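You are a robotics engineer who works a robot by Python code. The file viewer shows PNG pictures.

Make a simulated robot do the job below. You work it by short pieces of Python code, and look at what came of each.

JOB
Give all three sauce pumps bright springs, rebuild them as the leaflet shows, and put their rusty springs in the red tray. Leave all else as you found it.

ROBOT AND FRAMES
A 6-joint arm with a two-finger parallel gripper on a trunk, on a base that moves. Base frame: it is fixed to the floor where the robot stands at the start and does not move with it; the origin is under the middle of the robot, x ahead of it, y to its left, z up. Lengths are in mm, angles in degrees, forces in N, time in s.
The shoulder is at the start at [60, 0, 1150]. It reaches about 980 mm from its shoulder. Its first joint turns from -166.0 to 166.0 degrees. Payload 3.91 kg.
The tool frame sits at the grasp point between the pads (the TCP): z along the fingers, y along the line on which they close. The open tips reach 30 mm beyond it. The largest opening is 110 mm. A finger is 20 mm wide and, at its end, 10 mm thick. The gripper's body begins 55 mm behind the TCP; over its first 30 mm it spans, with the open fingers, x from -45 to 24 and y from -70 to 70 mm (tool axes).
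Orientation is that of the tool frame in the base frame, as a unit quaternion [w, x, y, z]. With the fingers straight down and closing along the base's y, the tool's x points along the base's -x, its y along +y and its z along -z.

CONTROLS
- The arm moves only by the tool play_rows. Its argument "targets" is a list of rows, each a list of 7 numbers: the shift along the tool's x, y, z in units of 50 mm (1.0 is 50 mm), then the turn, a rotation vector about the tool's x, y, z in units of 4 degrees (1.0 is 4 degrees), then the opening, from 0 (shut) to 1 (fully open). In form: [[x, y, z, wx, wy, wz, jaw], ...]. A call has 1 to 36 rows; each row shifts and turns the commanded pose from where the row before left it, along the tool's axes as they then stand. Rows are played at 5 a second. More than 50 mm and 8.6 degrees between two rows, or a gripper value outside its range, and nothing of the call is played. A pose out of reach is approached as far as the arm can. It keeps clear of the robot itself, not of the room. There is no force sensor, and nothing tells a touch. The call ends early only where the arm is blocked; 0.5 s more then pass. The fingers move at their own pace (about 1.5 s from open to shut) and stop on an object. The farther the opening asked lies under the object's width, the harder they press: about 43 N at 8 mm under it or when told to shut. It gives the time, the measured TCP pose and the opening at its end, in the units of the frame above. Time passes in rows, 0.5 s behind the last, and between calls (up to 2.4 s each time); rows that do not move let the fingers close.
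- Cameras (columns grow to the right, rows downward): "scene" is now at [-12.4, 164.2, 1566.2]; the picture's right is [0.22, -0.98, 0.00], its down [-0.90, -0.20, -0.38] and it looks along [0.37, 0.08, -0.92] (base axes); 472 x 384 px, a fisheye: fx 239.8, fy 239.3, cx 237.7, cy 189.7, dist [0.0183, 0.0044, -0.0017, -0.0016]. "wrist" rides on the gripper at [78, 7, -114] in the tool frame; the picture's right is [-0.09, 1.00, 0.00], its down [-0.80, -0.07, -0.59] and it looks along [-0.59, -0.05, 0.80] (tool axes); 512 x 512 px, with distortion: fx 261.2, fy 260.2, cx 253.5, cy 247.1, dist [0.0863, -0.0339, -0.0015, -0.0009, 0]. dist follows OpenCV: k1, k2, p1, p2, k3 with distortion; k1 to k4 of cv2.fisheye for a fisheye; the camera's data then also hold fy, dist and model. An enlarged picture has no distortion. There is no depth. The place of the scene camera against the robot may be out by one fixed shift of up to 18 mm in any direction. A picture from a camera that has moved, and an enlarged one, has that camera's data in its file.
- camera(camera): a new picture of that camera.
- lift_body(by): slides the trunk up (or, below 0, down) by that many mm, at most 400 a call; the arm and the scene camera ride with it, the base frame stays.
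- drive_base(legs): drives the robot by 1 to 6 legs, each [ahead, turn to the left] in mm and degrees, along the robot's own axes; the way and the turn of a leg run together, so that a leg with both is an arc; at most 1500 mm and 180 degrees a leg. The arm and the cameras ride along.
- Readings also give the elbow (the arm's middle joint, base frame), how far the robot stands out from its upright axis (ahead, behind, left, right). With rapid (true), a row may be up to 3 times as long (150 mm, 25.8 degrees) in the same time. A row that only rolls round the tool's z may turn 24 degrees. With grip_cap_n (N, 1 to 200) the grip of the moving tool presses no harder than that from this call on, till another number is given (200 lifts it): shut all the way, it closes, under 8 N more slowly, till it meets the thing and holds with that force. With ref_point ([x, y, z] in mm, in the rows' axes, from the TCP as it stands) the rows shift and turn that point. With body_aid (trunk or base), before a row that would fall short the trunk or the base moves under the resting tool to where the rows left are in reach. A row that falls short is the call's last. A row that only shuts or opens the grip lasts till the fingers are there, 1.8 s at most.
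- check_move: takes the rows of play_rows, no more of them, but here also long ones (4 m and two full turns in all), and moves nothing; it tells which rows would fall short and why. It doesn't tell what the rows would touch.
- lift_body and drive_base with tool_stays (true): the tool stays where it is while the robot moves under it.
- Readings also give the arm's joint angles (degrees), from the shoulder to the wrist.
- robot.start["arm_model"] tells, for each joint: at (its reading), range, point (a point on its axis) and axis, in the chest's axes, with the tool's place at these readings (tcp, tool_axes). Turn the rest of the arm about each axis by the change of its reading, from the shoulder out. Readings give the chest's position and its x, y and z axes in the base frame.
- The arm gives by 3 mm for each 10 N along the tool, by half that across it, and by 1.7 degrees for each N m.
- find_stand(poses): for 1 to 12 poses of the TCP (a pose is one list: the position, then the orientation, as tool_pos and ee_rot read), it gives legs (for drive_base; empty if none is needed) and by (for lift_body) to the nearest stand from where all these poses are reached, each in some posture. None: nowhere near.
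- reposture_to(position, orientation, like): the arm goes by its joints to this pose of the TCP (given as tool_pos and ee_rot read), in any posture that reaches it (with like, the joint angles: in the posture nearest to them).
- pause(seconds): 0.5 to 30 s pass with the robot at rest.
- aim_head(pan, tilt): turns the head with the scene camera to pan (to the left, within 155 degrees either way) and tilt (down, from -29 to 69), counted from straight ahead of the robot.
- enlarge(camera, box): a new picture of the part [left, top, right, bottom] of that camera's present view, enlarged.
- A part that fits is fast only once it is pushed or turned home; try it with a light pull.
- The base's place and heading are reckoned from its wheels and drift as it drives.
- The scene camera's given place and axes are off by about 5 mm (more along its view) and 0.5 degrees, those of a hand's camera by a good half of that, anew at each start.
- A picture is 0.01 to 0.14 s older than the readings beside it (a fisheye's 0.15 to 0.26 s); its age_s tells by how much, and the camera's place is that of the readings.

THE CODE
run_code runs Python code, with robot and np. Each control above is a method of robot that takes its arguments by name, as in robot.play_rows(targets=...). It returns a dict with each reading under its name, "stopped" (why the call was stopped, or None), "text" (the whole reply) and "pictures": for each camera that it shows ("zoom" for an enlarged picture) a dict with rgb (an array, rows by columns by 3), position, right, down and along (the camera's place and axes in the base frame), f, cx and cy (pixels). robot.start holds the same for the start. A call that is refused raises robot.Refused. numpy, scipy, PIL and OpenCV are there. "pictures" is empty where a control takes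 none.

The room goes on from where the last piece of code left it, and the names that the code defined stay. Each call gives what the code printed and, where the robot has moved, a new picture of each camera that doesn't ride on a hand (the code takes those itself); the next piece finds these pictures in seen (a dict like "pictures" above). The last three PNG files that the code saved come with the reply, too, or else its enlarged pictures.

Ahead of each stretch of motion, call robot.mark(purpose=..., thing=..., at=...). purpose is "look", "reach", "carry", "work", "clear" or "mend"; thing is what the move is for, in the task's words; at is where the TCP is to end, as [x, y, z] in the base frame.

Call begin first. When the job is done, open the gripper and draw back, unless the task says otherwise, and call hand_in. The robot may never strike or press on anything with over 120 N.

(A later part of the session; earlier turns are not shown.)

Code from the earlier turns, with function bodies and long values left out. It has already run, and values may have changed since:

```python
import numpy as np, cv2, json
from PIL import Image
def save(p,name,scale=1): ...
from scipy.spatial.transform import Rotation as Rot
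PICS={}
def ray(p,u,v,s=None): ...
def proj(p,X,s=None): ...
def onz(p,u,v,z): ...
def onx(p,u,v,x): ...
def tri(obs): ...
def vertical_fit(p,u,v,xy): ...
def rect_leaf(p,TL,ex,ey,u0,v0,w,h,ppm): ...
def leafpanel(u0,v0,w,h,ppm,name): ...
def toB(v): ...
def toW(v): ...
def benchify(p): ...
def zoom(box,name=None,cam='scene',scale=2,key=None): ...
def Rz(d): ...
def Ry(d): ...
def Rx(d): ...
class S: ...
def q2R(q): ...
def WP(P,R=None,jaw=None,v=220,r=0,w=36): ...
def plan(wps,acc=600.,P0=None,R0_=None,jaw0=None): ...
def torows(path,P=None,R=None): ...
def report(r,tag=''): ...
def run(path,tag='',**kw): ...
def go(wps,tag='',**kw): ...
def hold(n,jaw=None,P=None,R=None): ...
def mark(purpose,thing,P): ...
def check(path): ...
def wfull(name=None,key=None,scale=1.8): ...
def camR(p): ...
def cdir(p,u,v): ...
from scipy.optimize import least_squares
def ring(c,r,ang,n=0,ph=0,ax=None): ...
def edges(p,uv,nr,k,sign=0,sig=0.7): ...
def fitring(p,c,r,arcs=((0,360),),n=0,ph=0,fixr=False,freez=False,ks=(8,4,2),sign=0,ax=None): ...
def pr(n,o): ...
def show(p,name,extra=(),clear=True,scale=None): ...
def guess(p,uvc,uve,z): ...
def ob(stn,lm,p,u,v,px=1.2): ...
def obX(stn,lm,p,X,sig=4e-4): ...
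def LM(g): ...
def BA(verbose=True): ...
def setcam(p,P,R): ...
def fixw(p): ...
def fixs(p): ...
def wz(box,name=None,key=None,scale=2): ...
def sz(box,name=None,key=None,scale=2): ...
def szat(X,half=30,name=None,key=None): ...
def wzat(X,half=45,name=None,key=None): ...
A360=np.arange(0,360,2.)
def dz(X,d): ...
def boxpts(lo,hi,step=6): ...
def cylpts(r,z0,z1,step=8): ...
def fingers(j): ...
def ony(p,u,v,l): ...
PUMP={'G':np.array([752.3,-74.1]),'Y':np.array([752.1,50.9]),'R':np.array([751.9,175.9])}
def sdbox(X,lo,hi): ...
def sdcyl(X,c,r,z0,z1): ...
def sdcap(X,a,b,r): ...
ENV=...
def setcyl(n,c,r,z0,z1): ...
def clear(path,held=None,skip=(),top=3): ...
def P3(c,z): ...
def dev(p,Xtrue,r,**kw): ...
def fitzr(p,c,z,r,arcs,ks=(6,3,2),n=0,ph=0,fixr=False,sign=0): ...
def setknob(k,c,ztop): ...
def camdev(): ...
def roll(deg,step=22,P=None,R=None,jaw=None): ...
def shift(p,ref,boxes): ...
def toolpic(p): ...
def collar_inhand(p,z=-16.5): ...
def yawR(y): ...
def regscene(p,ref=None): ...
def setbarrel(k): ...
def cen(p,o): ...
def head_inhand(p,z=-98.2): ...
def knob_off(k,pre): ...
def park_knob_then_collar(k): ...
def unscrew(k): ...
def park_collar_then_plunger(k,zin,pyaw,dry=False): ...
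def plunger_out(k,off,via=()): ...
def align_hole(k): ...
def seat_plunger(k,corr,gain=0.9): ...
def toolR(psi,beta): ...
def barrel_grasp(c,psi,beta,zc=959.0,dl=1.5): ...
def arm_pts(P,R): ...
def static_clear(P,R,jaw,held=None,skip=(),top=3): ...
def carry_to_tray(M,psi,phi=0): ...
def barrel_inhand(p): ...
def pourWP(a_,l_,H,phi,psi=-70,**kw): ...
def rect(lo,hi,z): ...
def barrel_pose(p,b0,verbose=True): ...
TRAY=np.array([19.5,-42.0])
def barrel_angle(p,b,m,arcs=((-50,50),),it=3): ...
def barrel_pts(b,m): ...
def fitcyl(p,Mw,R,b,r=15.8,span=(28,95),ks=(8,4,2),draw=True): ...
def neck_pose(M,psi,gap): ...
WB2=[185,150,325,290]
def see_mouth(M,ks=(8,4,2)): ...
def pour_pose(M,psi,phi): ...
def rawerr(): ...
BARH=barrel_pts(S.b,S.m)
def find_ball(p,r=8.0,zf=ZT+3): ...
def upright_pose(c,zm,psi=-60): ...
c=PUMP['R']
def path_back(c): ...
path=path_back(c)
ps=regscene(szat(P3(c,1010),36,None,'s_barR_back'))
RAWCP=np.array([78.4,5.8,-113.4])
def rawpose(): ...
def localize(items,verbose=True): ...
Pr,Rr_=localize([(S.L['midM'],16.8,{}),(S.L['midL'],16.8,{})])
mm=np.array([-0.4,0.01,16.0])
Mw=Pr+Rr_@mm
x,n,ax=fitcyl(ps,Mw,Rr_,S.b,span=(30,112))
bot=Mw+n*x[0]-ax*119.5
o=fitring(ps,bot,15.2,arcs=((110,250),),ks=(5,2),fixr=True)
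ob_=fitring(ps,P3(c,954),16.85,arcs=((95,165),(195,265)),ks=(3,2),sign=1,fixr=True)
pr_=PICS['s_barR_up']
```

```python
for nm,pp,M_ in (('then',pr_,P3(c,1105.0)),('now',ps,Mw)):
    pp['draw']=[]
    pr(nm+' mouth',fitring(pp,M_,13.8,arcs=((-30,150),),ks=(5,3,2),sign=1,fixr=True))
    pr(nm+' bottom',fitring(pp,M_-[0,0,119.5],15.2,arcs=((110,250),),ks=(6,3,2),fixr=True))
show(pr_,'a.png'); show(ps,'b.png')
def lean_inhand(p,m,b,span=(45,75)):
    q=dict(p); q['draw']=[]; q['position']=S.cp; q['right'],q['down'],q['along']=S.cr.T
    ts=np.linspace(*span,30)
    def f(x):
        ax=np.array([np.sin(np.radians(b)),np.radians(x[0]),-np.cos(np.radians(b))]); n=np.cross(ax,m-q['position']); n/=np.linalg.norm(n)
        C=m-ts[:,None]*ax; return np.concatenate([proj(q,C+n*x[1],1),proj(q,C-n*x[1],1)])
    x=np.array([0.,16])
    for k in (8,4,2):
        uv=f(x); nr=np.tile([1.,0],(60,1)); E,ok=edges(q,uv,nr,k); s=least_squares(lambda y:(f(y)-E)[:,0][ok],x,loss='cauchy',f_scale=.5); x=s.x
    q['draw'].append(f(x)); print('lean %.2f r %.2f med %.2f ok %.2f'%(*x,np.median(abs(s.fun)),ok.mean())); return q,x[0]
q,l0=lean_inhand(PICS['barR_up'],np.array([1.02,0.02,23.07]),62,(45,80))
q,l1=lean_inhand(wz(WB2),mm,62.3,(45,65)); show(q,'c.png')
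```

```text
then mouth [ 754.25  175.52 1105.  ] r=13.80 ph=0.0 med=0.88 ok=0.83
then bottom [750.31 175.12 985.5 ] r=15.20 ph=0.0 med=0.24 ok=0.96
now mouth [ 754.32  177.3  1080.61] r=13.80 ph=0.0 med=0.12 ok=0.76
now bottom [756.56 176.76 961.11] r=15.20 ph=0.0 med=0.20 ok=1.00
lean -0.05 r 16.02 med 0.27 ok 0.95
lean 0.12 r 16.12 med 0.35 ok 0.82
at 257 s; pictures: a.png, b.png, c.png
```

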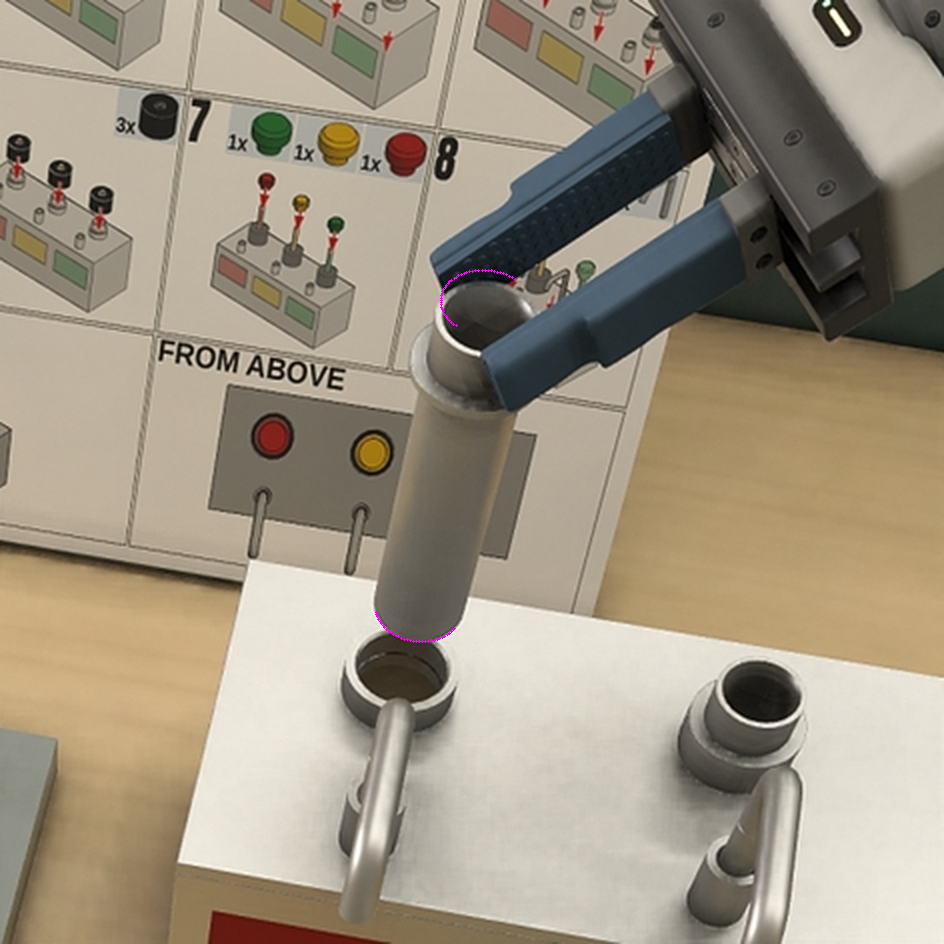

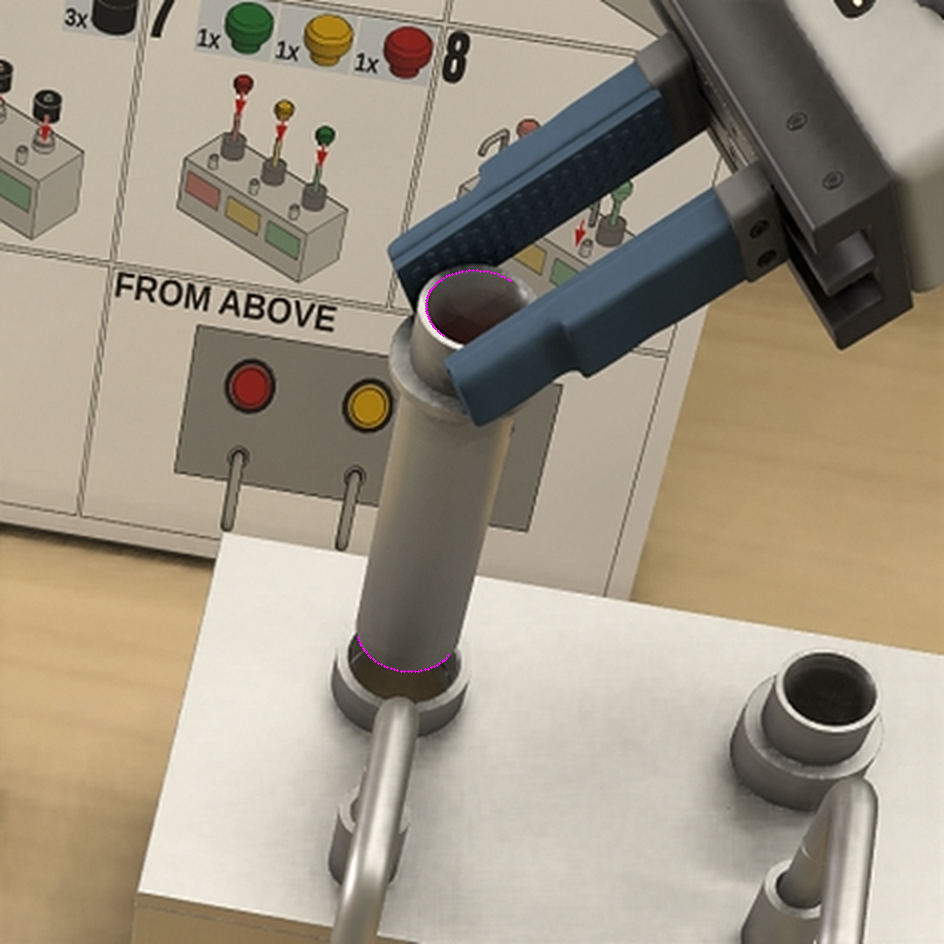

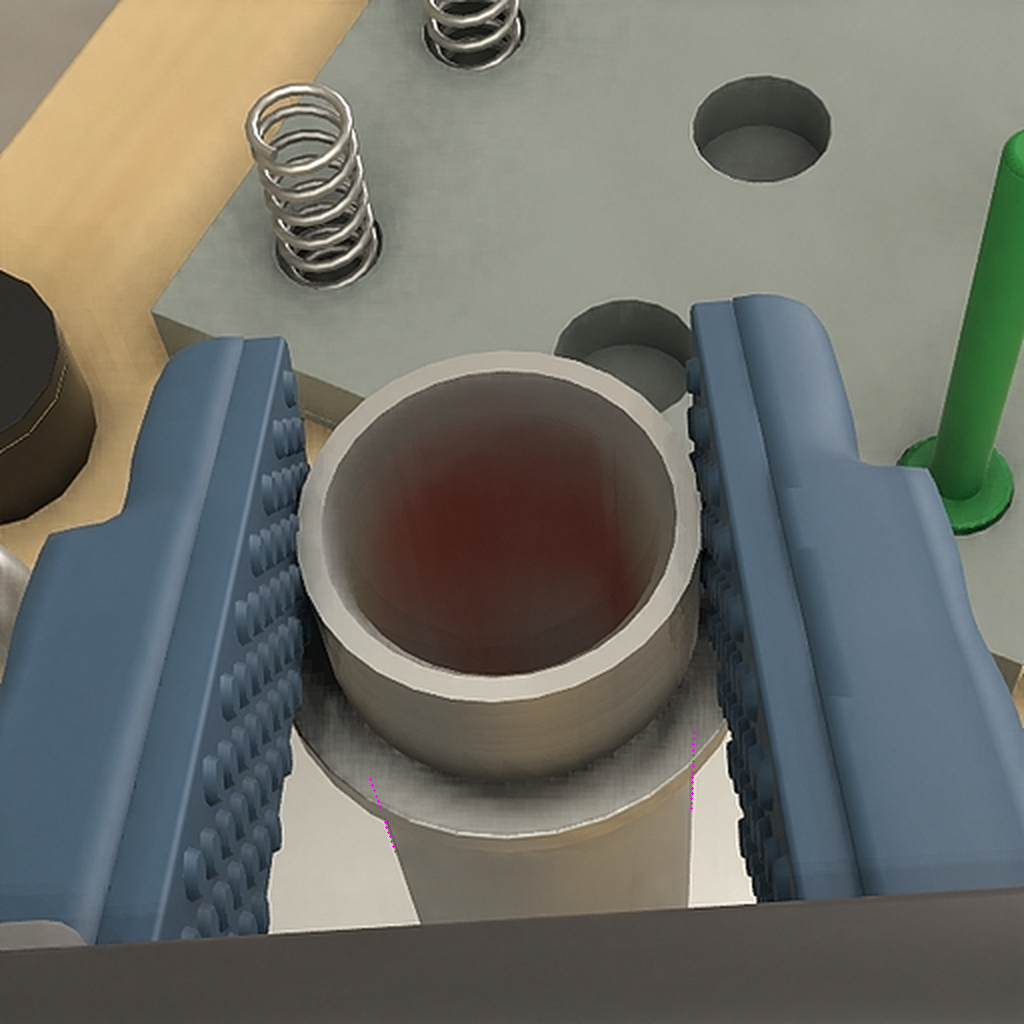

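```python
pr_['draw']=[]
o=fitring(pr_,onz(pr_,483,316,1105),13.8,arcs=((-30,150),),ks=(3,2),sign=1,fixr=True); pr('then mouth',o); show(pr_,'a.png')
for l_ in S.log:
    if l_[0] in('gripBarrel','out','ease'): print(l_[0],l_[1],l_[3],l_[1]+l_[2]@np.array([1.02,0,23.07]))
```

```text
then mouth [ 747.79  174.2  1105.  ] r=13.80 ph=0.0 med=0.04 ok=0.83
gripBarrel [763.05 157.53 982.11] [762.63 156.85 982.4 ] [752.62 175.58 972.18]
ease [763.05 157.53 992.11] [763.51 158.31 991.6 ] [752.62 175.58 982.18]
out [ 763.05  157.53 1114.11] [ 763.9   156.55 1114.6 ] [ 752.62  175.58 1104.18]
gripBarrel [ 894.44 -136.19  944.08] [ 894.11 -138.94  945.7 ] [ 894.44 -115.01  934.88]
at 257 s; pictures: a.png
```

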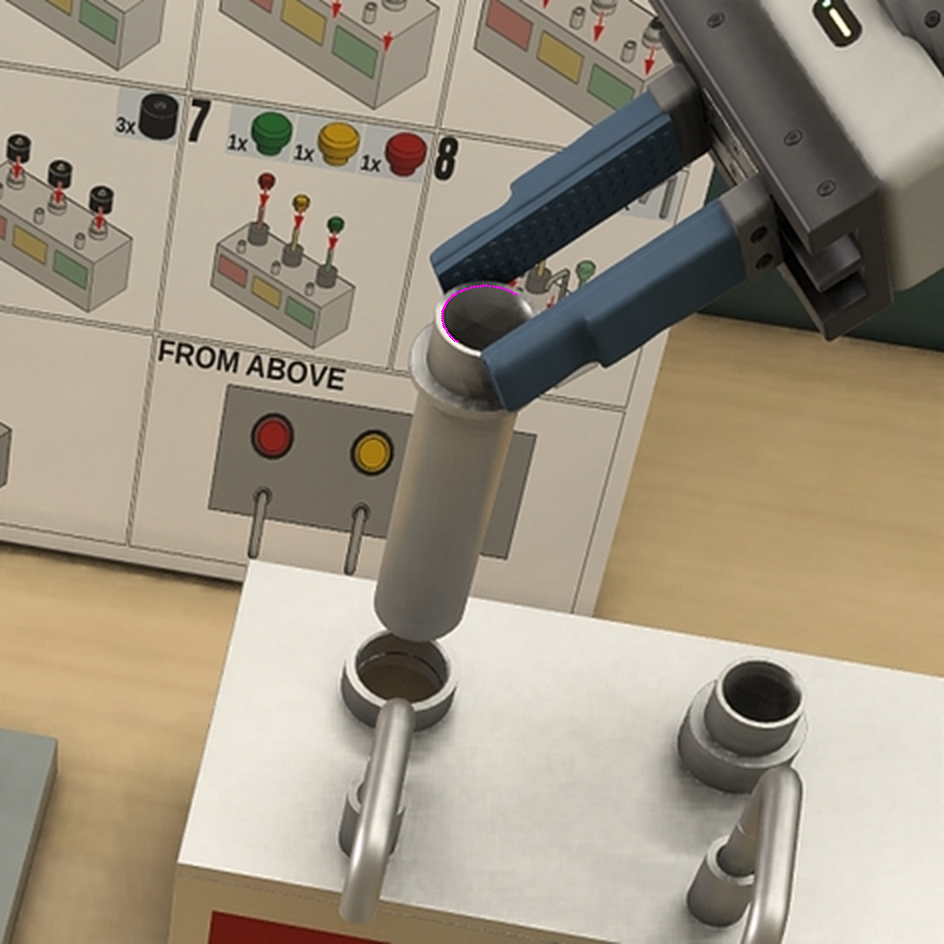

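```python
ps=regscene(szat(P3(c,1010),36,None,'s_barR_back')); print(ps['reg'],ps['age_s'])
pr('mouth',fitring(ps,Mw,13.8,arcs=((-30,150),),ks=(4,3,2),sign=1,fixr=True))
pr('bottom',fitring(ps,Mw-[0,0,117.5],15.2,arcs=((110,250),),ks=(6,3,2),fixr=True))
x,n,ax=fitcyl(ps,Mw,Rr_,S.b,span=(30,112)); print(Mw+n*x[0]-ax*117.5,ax*100); print(rawerr())
```

```text
(array([-0.2,  1.2]), 6) 0.208
mouth [ 754.21  177.28 1080.61] r=13.80 ph=0.0 med=0.20 ok=0.88
bottom [754.7  176.77 963.11] r=15.20 ph=0.0 med=0.02 ok=0.99
outline: shift -0.05 beta 62.25 r 15.98 med 0.23 ok 0.95 n [ 0.01  1.   -0.  ]
[754.41 176.72 963.12] [ -0.26   0.44 100.  ]
(array([ 2.93,  2.61, -1.27]), array([-0.56, -0.36,  0.05]))
at 257 s; pictures: 407_zoom.png
```

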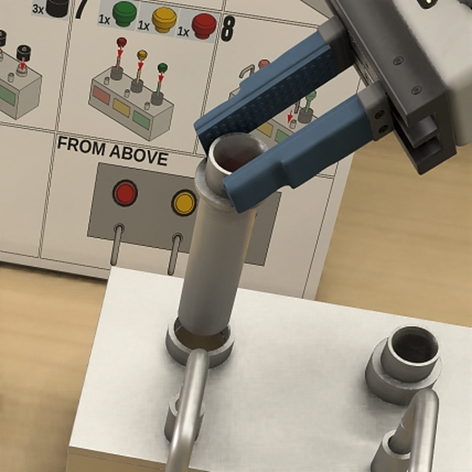

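```python
S.P,S.R=Pr.copy(),Rr_.copy(); S.m=mm; S.b=62.25
P0=S.P.copy()
go([WP(P0+[-2.4,-0.8,-4],v=15,r=1),WP(P0+[-2.4,-0.8,-17],v=18)],'enter'); d=rawerr(); print(d)
assert d[0][2]+S.Pm[2]-S.P[2]<8
drop=Mw[2]-972.7
go([WP(P0+[-2.2,-1.25,-drop+10],v=70,r=3),WP(P0+[-2.1,-1.35,-drop-0.7],v=25)],'home'); print(rawerr())
ps=regscene(szat(P3(c,975),26,'b.png'))
S.psi=-60; see_mouth(S.P+S.R@S.m)
```

```text
enter t=258.8 cmd=[ 758.68  164.42 1071.49] err=[ 0.13  1.63 -1.69] rot=[ 0.11 -0.04 -0.  ] grip=31.3 J=[1.2, 44.5, 0.0, 91.7, 49.1, 88.6, 36.3] chestz=1149.5 stopped=None
(array([-0.35,  0.67,  0.81]), array([-0.06, -0.04,  0.04]))
home t=260.8 cmd=[758.98 163.87 979.87] err=[0.68 1.31 0.63] rot=[0.12 0.07 0.16] grip=31.3 J=[1.3, 53.8, 0.0, 90.6, 49.5, 83.5, 30.0] chestz=1149.6 stopped=None
(array([1.66, 1.29, 2.82]), array([0.14, 0.03, 0.18]))
mouth [751.93 176.05 971.75] r=13.80 ph=0.0 med=0.22 ok=0.98
flange [752.05 175.86 956.55] r=20.50 ph=0.0 med=0.20 ok=1.00
in tool [-0.56 -0.01 16.24] corner above flange 0.40
at 261 s; pictures: scene, b.png, a.png
```

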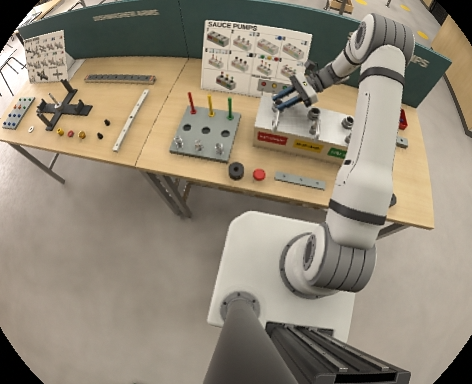

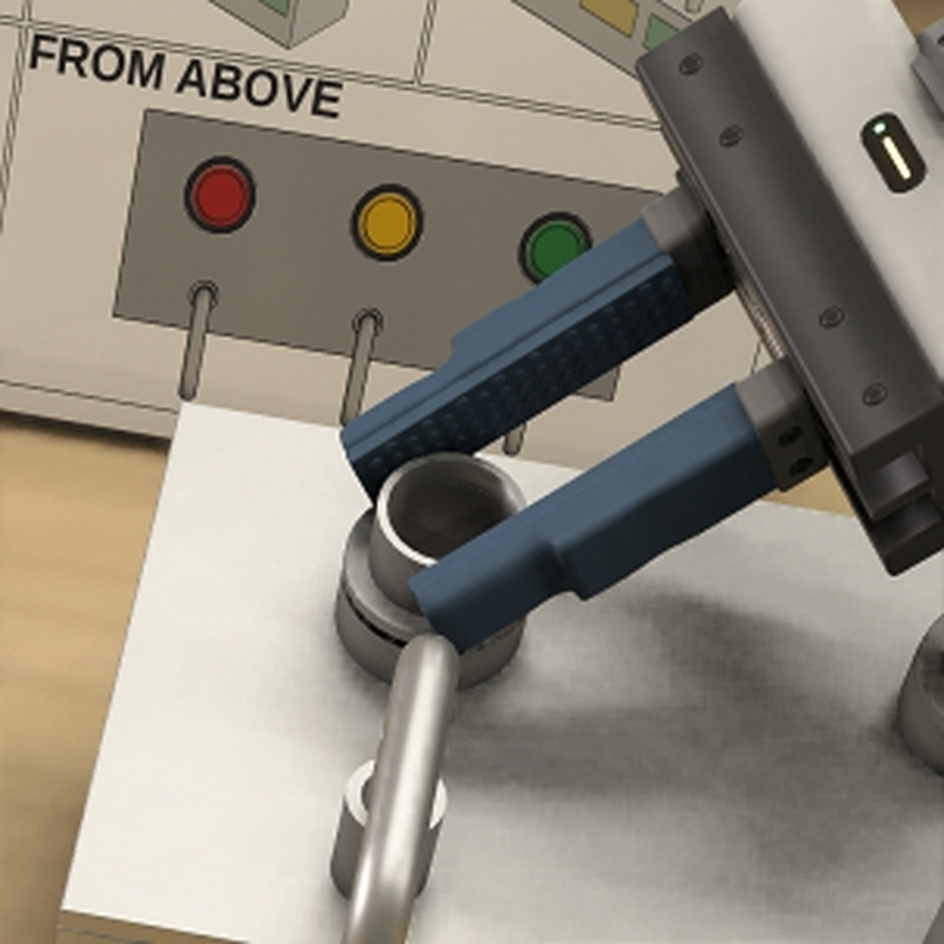

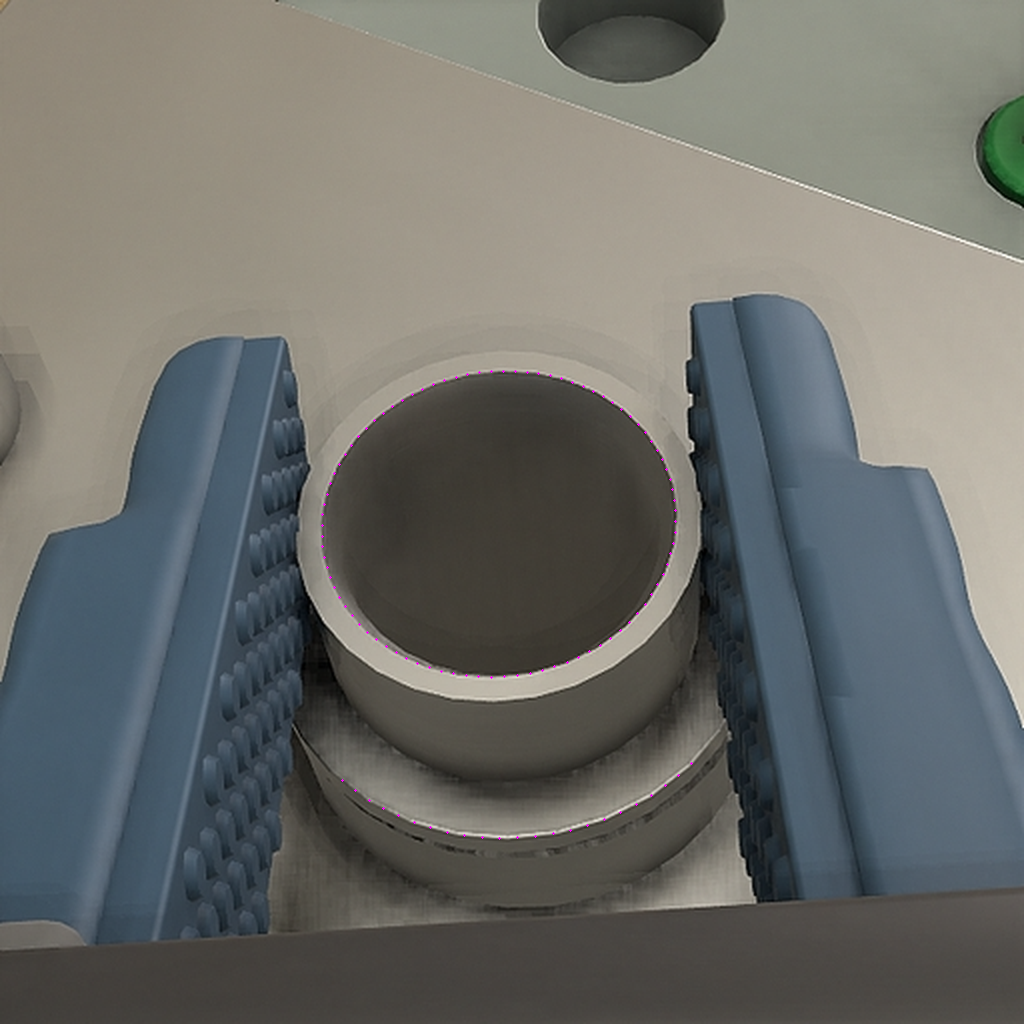

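```python
go([WP(S.P+[0,0,-2.2],v=20)],'home'); 
mark('clear','barrel of the ketchup pump',S.P); run(hold(1,50),'release')
setbarrel('R'); ENV.pop('bossR')
Mr=see_mouth(P3(c,972.7)); Pr,Rr_=rawpose(); print(Pr-S.P)
RT=toolR(-90,0); Pt=np.array([931.5,-302,842+30.])
path=plan([WP(S.P+[3,-5,45],v=140,r=25),WP([885,-190,1010],toolR(-82,14),jaw=30,r=70,w=34),WP(Pt+[0,0,45],RT,r=15,w=34),WP(Pt,v=90)]); clear(path,top=5); check(path)
for dd in ([0,0,0],[-25,74,0],[-50,148,0]): print(static_clear(Pt+dd,RT,3,skip=['tray']))
```

```text
home t=261.1 cmd=[758.98 163.87 977.67] err=[0.71 1.11 2.63] rot=[ 0.48  0.14 -0.06] grip=31.3 J=[1.4, 53.9, 0.0, 90.5, 49.6, 83.6, 29.8] chestz=1149.7 stopped=None
release t=262.1 cmd=[758.98 163.87 977.67] err=[-0.14  1.38  0.83] rot=[0.13 0.24 0.06] grip=50.4 J=[1.3, 54.1, 0.0, 90.7, 49.6, 83.4, 29.9] chestz=1149.5 stopped=None
mouth [752.55 175.09 972.36] r=13.80 ph=0.0 med=0.15 ok=0.98
flange [752.68 174.98 957.16] r=20.50 ph=0.0 med=0.21 ok=1.00
in tool [ 1.39  0.05 13.91] corner above flange -2.41
[-0.53  1.26  1.42]
rows 17 clear: [(('fing', 'barrelR'), np.float64(8.7), 0), (('fing', 'tray'), np.float64(13.5), 15), (('fing', 'barrelY'), np.float64(19.8), 4), (('fing', 'table'), np.float64(21.3), 16), (('fing', 'box'), np.float64(21.8), 0)]
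17 every row is in reach
([(21.3, 'fing', 'table'), (53.0, 'fing', 'block'), (81.2, 'body', 'block')], 750, 69)
([(21.3, 'fing', 'table'), (28.0, 'fing', 'block'), (73.9, 'body', 'box')], 698, 57)
([(15.9, 'body', 'box'), (21.3, 'fing', 'table'), (34.6, 'fing', 'block')], 651, 49)
at 262 s; pictures: scene, a.png
```

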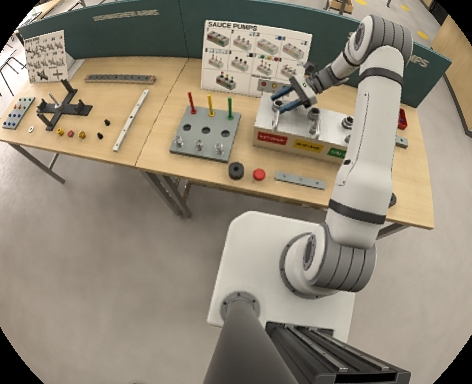

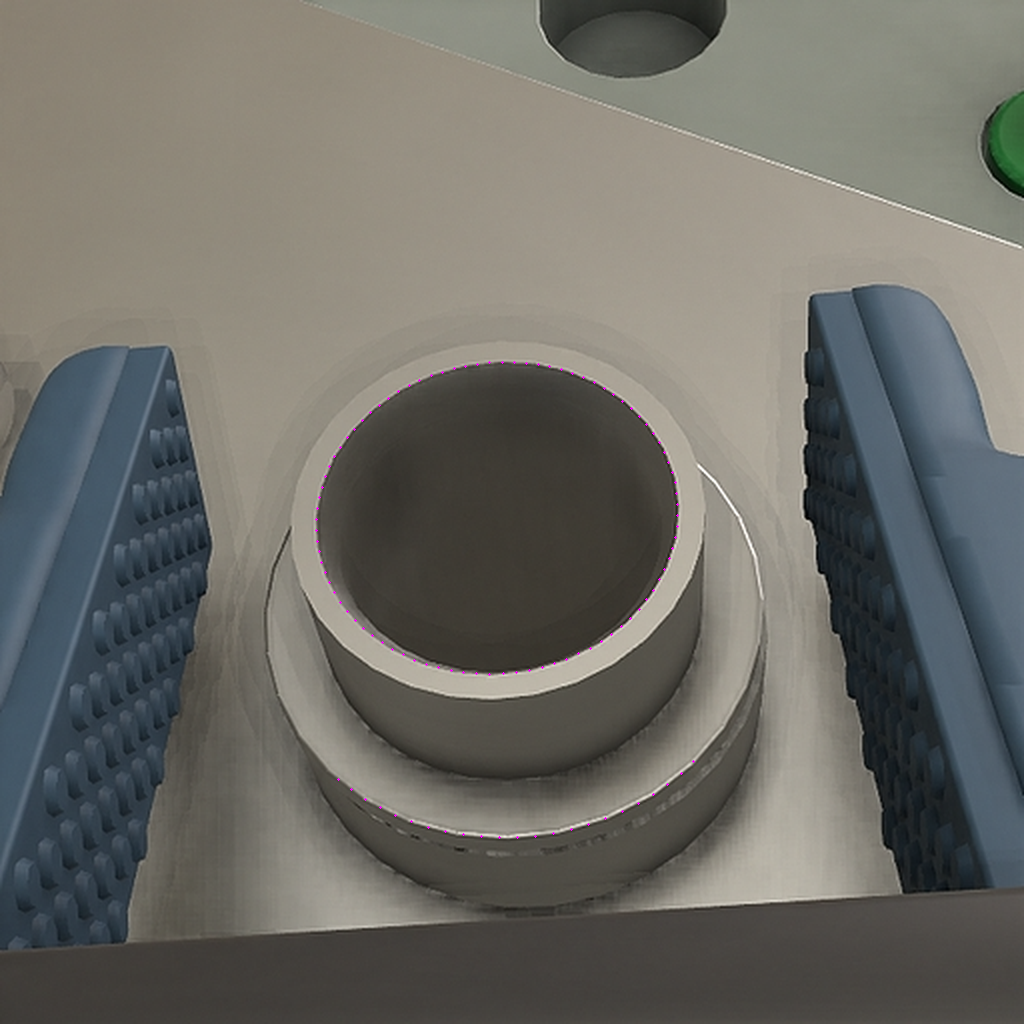

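```python
import inspect
names=[n for n,v in globals().items() if inspect.isfunction(v)]
print(names)
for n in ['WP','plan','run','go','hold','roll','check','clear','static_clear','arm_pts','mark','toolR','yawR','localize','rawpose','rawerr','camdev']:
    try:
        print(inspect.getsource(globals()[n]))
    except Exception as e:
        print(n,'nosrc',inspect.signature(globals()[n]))
print(S.P,S.jaw,len(path))
```

```text
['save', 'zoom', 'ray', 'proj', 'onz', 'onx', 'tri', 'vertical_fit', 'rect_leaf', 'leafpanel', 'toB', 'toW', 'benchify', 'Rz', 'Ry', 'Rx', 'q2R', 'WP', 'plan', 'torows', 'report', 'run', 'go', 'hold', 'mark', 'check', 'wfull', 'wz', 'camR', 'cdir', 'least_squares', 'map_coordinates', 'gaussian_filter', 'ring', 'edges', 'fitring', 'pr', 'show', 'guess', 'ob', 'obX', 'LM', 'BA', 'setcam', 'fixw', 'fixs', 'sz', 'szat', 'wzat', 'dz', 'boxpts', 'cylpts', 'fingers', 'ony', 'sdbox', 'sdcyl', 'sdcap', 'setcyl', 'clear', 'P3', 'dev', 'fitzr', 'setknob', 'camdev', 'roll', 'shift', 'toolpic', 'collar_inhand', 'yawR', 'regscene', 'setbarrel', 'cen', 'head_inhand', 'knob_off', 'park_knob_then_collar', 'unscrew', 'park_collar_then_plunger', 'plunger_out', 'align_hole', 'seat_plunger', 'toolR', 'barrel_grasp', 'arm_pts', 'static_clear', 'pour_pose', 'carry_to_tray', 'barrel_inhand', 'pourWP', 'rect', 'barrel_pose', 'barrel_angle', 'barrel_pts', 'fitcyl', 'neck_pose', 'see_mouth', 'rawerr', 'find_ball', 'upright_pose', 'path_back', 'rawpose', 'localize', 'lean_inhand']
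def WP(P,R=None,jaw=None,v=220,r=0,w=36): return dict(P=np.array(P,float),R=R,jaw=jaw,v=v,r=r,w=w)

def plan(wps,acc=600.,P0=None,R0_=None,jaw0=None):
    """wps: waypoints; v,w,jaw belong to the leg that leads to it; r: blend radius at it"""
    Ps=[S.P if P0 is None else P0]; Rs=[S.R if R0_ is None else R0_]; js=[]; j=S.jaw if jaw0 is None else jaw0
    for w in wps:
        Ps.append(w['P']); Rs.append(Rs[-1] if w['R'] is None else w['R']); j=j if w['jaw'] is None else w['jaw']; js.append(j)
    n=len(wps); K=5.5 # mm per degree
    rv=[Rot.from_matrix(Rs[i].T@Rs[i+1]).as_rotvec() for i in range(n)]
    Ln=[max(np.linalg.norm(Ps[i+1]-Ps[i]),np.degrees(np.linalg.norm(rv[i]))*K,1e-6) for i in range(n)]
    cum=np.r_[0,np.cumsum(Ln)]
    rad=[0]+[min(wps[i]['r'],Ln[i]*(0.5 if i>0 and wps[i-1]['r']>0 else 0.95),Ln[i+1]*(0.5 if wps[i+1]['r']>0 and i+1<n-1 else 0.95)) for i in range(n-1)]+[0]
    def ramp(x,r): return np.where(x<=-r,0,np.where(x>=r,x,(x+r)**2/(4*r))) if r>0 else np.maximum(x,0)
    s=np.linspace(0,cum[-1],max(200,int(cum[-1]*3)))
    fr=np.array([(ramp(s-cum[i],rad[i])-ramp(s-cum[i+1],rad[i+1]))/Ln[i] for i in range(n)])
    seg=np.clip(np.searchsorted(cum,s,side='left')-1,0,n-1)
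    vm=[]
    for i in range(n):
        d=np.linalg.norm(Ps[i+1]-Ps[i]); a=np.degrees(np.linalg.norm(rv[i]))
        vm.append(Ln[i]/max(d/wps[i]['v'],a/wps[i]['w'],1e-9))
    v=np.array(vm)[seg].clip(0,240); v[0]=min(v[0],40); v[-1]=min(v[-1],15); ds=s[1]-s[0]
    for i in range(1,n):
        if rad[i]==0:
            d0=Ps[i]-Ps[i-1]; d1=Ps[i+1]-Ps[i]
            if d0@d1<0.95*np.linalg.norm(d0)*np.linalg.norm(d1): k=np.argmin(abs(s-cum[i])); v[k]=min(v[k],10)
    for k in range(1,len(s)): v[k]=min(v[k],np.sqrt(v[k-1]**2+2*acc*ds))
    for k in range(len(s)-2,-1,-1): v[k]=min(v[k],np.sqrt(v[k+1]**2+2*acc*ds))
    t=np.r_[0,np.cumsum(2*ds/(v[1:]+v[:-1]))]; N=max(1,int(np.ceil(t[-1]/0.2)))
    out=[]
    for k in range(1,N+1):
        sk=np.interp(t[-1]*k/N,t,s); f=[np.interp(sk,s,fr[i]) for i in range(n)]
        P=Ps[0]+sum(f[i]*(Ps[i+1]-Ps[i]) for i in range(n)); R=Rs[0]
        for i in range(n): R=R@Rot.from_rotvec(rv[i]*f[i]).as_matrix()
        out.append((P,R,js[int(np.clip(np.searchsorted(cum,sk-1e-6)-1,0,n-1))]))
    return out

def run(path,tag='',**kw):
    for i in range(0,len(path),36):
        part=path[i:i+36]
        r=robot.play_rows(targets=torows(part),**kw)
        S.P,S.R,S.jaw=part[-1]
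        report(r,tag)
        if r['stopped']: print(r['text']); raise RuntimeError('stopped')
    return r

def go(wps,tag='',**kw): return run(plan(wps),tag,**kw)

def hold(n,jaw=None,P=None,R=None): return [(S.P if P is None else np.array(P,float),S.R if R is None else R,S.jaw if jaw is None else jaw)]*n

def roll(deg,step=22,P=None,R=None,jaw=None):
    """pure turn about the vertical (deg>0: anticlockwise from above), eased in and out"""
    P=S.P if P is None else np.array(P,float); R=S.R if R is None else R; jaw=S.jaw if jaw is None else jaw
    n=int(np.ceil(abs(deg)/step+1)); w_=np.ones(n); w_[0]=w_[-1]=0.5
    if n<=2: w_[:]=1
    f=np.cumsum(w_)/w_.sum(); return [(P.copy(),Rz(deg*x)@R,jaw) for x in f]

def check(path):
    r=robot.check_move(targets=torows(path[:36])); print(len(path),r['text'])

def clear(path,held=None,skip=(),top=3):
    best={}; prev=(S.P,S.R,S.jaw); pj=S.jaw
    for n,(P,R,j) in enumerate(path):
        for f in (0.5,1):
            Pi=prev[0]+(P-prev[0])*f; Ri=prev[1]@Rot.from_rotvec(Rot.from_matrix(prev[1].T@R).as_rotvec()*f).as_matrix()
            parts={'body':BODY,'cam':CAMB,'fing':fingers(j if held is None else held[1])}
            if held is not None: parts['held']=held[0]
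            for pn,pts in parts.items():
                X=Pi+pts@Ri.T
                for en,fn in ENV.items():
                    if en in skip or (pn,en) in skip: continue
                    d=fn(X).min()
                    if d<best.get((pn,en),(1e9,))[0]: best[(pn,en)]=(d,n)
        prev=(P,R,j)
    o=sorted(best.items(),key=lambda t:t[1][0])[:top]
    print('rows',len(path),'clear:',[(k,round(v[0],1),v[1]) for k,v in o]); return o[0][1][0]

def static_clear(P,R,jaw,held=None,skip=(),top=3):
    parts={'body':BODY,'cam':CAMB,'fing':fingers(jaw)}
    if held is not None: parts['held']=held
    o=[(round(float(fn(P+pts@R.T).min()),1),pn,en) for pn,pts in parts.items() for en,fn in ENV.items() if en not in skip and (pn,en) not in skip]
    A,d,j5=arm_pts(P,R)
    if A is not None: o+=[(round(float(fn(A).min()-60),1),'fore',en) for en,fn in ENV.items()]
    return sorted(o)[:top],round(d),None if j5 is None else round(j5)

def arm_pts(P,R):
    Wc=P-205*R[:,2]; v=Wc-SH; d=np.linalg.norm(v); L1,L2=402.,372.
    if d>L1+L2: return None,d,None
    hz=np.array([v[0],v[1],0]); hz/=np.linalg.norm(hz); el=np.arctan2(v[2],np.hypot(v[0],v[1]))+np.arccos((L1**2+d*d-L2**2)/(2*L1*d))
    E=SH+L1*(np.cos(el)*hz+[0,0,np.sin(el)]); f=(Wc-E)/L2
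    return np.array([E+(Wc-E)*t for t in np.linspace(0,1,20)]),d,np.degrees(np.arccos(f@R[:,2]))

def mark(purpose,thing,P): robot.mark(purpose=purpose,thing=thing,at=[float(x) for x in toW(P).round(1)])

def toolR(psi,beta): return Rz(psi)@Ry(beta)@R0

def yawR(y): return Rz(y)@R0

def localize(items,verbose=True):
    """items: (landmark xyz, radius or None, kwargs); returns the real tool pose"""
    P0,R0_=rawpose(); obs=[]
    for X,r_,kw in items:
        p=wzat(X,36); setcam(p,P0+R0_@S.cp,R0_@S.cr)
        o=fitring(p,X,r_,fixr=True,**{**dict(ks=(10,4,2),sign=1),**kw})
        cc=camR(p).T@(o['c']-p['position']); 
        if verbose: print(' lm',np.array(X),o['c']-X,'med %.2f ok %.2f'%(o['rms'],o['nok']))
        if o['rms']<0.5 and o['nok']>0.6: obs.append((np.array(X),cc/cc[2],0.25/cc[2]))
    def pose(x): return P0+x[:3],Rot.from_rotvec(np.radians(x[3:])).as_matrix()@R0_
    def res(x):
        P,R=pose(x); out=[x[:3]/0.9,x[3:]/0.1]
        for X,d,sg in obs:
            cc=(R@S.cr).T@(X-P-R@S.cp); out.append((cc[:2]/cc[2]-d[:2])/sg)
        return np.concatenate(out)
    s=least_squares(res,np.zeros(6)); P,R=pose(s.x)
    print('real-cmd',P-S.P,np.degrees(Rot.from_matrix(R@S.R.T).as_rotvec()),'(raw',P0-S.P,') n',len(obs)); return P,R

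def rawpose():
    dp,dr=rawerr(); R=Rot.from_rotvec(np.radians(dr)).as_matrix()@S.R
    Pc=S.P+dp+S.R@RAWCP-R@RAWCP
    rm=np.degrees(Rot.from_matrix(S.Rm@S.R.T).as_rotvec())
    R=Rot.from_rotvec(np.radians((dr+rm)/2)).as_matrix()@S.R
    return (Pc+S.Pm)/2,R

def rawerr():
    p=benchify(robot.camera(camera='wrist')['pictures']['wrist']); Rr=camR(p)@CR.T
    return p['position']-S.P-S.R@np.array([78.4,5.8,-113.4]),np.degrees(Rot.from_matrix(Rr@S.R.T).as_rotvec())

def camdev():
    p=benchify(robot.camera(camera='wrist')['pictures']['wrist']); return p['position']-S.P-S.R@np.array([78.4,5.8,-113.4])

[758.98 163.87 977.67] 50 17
at 262 s; pictures: none, as the robot has not moved
```

```python
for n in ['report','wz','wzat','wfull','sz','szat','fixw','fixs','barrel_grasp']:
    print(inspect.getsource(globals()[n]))
p=benchify(robot.camera(camera='scene')['pictures']['scene']); save(p,'a.png') if False else Image.fromarray(p['rgb']).resize((1180,960),Image.LANCZOS).save('a.png')
p=regscene(szat([984,-347,835],110)); show(p,'b.png',extra=[rect((930,-426),(1038,-269),857)])
```

```text
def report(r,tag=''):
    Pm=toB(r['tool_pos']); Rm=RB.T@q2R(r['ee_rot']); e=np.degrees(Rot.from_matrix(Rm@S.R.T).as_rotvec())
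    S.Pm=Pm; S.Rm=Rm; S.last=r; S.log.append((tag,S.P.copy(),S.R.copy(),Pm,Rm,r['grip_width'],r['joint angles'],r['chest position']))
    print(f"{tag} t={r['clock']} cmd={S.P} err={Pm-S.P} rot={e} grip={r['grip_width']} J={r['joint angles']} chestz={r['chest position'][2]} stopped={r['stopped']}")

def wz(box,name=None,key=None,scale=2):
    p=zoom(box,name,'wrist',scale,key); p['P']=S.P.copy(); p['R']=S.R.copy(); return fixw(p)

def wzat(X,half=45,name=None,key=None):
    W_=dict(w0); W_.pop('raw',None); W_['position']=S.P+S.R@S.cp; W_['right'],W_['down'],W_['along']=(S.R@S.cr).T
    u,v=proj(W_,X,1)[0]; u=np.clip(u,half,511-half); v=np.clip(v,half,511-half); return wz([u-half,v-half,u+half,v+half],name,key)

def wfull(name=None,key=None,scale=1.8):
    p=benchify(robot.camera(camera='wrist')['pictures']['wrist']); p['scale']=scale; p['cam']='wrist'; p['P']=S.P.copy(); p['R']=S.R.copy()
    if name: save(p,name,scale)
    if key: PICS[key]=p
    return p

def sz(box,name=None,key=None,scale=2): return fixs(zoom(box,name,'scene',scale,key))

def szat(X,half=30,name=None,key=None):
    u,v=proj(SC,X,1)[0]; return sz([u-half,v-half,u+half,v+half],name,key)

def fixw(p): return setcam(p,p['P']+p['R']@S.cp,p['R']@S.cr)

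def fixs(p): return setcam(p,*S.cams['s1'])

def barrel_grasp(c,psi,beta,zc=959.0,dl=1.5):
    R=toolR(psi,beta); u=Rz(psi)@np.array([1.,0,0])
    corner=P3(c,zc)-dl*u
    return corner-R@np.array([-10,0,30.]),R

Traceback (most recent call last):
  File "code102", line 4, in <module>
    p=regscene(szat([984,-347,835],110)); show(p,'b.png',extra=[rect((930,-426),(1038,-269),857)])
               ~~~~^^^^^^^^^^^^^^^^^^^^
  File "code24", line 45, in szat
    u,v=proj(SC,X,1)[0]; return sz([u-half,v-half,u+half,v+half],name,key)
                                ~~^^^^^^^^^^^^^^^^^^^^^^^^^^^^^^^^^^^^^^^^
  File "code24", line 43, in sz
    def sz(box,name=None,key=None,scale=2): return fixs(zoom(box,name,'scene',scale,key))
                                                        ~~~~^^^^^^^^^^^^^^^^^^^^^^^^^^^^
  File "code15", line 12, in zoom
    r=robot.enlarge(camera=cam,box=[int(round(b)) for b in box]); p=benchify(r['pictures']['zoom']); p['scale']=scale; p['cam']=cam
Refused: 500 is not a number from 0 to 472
at 262 s; pictures: a.png
```

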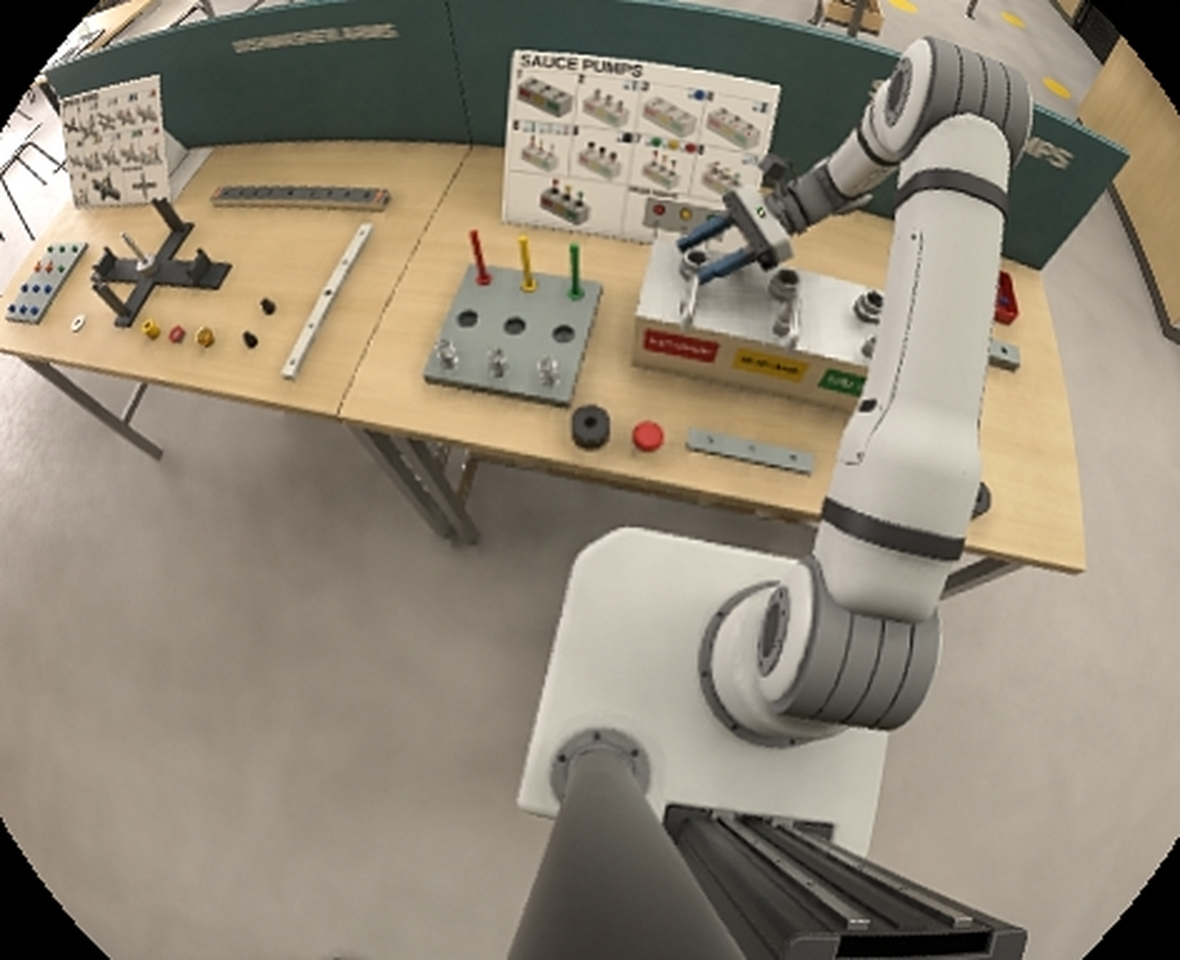

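```python
print(clear(path,skip=('barrelR',)))
mark('reach','red tray',Pt)
run(path,'to tray wall')
wfull('a.png')
print(rawerr())
```

```text
rows 17 clear: [(('fing', 'tray'), np.float64(13.5), 15), (('fing', 'barrelY'), np.float64(19.8), 4), (('fing', 'table'), np.float64(21.3), 16)]
13.495492064410882
to tray wall t=265.8 cmd=[ 931.5 -302.   872. ] err=[ 1.23  1.56 -1.5 ] rot=[0.16 0.01 0.03] grip=30.6 J=[25.6, 76.5, 0.0, 39.9, 0.1, 63.8, 64.5] chestz=1149.5 stopped=None
(array([ 0.96,  0.34, -0.  ]), array([0.09, 0.13, 0.06]))
at 266 s; pictures: scene, a.png
```

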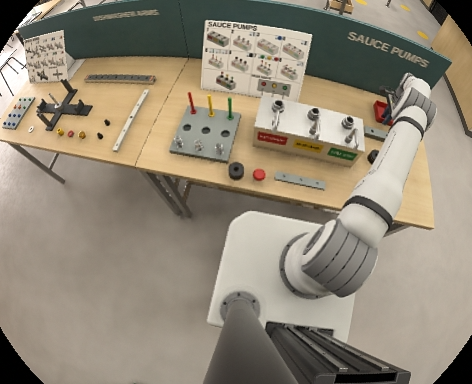

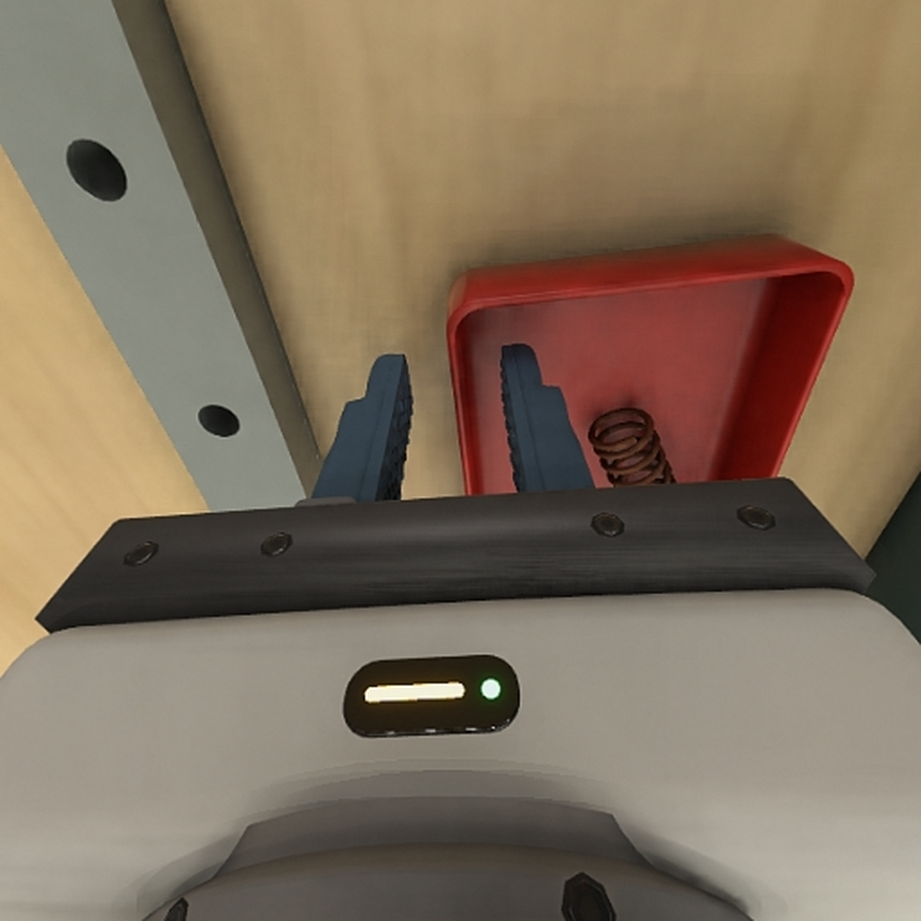

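```python
PT0=S.P.copy(); PT1=PT0+[-50,148,0]
mark('carry','red tray',PT1)
path=hold(1,0)+plan([WP(PT1,v=50)],acc=90.,jaw0=0)
clear(path,skip=('tray',))
run(path,'slide tray')
TRAY[:]=(-50,148)
wfull('a.png')
p=regscene(szat([934,-199,835],40)); show(p,'b.png',extra=[rect((880,-278),(988,-121),857)])
print(rawerr())
```

```text
rows 18 clear: [(('fing', 'block'), np.float64(15.3), 13), (('body', 'box'), np.float64(15.9), 17), (('fing', 'table'), np.float64(21.3), 0)]
slide tray t=270.3 cmd=[ 881.5 -154.   872. ] err=[-1.45  3.06 -0.4 ] rot=[0.15 0.17 0.03] grip=1.9 J=[15.6, 59.7, 0.0, 76.9, 0.1, 43.6, 74.5] chestz=1149.5 stopped=None
(array([-0.55,  1.52, -0.2 ]), array([0.16, 0.19, 0.03]))
at 270 s; pictures: scene, a.png, b.png
```

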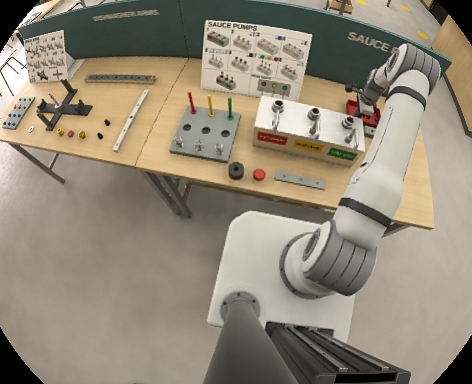

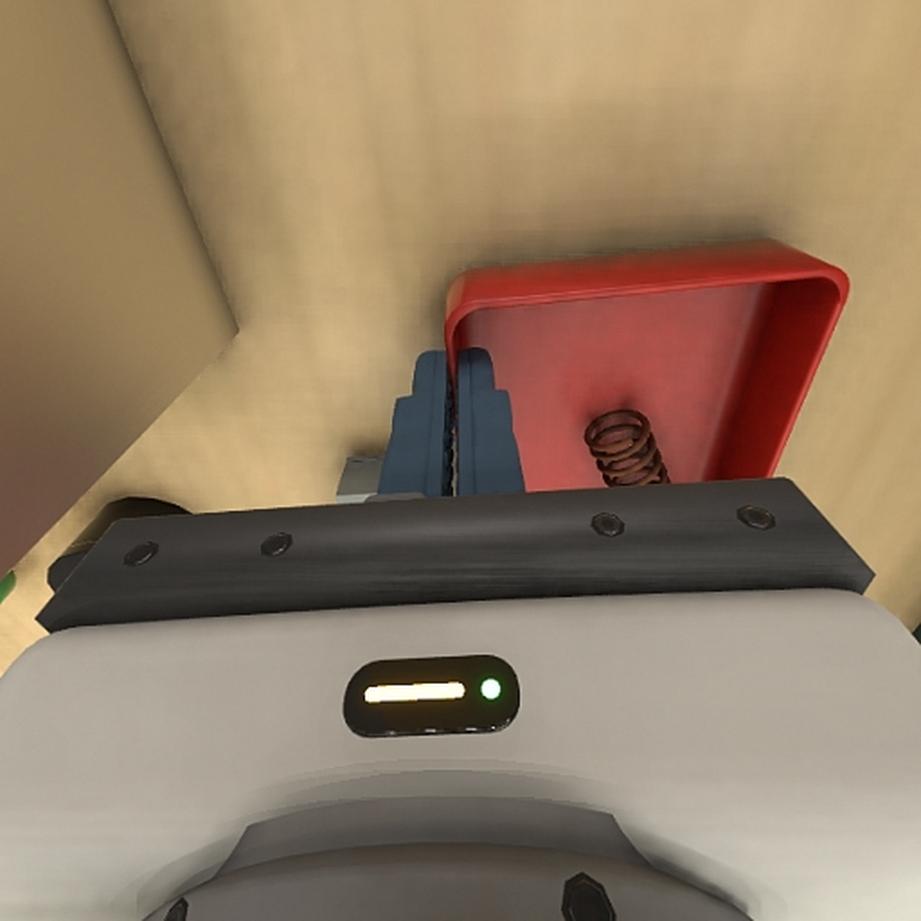

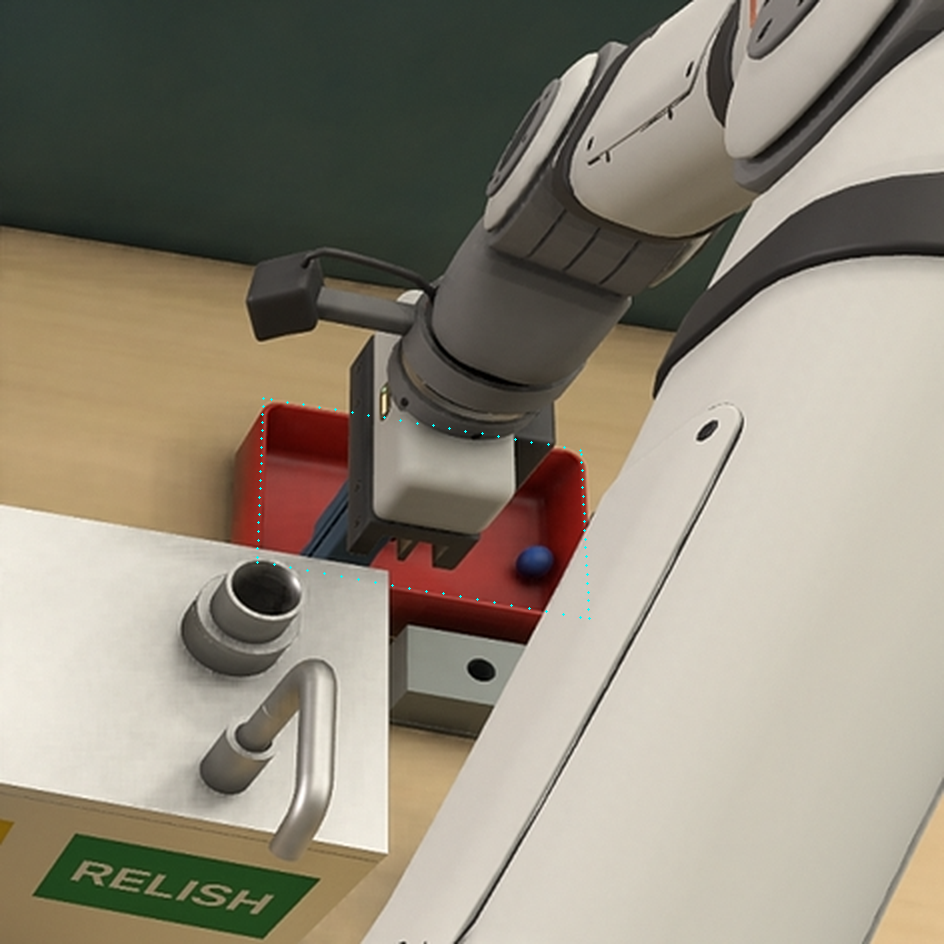

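```python
p=regscene(szat([930,-260,832],16)); fb=find_ball(p); print(fb)
def fitball(p,c,r=8.0,ks=(10,4,2),sign=0):
    c=np.array(c,float)
    for it in range(2):
        d=c-p['position']; d/=np.linalg.norm(d); e1=np.cross(d,[0,0,1.]); e1/=np.linalg.norm(e1); e2=np.cross(d,e1); A=np.stack([e1,e2,d],1)
        q=dict(p); im=p['rgb'].astype(float); g=np.clip(128+ (im[...,2]-im[...,0])/(im.sum(2)+30)*220,0,255).astype(np.uint8); q['rgb']=np.dstack([g]*3); q['draw']=[]
        for k_ in list(q):
            if k_ in('gray','g','gs'): q.pop(k_)
        o=fitring(q,c,r,ax=A,ks=ks,sign=sign)
        dd=o['c']-p['position']; c=p['position']+dd*(c[2]-p['position'][2])/dd[2]
    p.setdefault('draw',[]).append(o['uv']); print('ball',c,'r %.2f med %.2f ok %.2f'%(o['r'],o['rms'],o['nok'])); return c,o
B,o=fitball(p,fb[0][2],ks=(30,10,4)); show(p,'a.png')
```

```text
[(array([239., 239.]), np.int32(635), array([ 937.68, -269.14,  831.7 ]))]
ball [ 936.19 -269.15  831.7 ] r 7.56 med 0.26 ok 1.00
at 270 s; pictures: a.png
```

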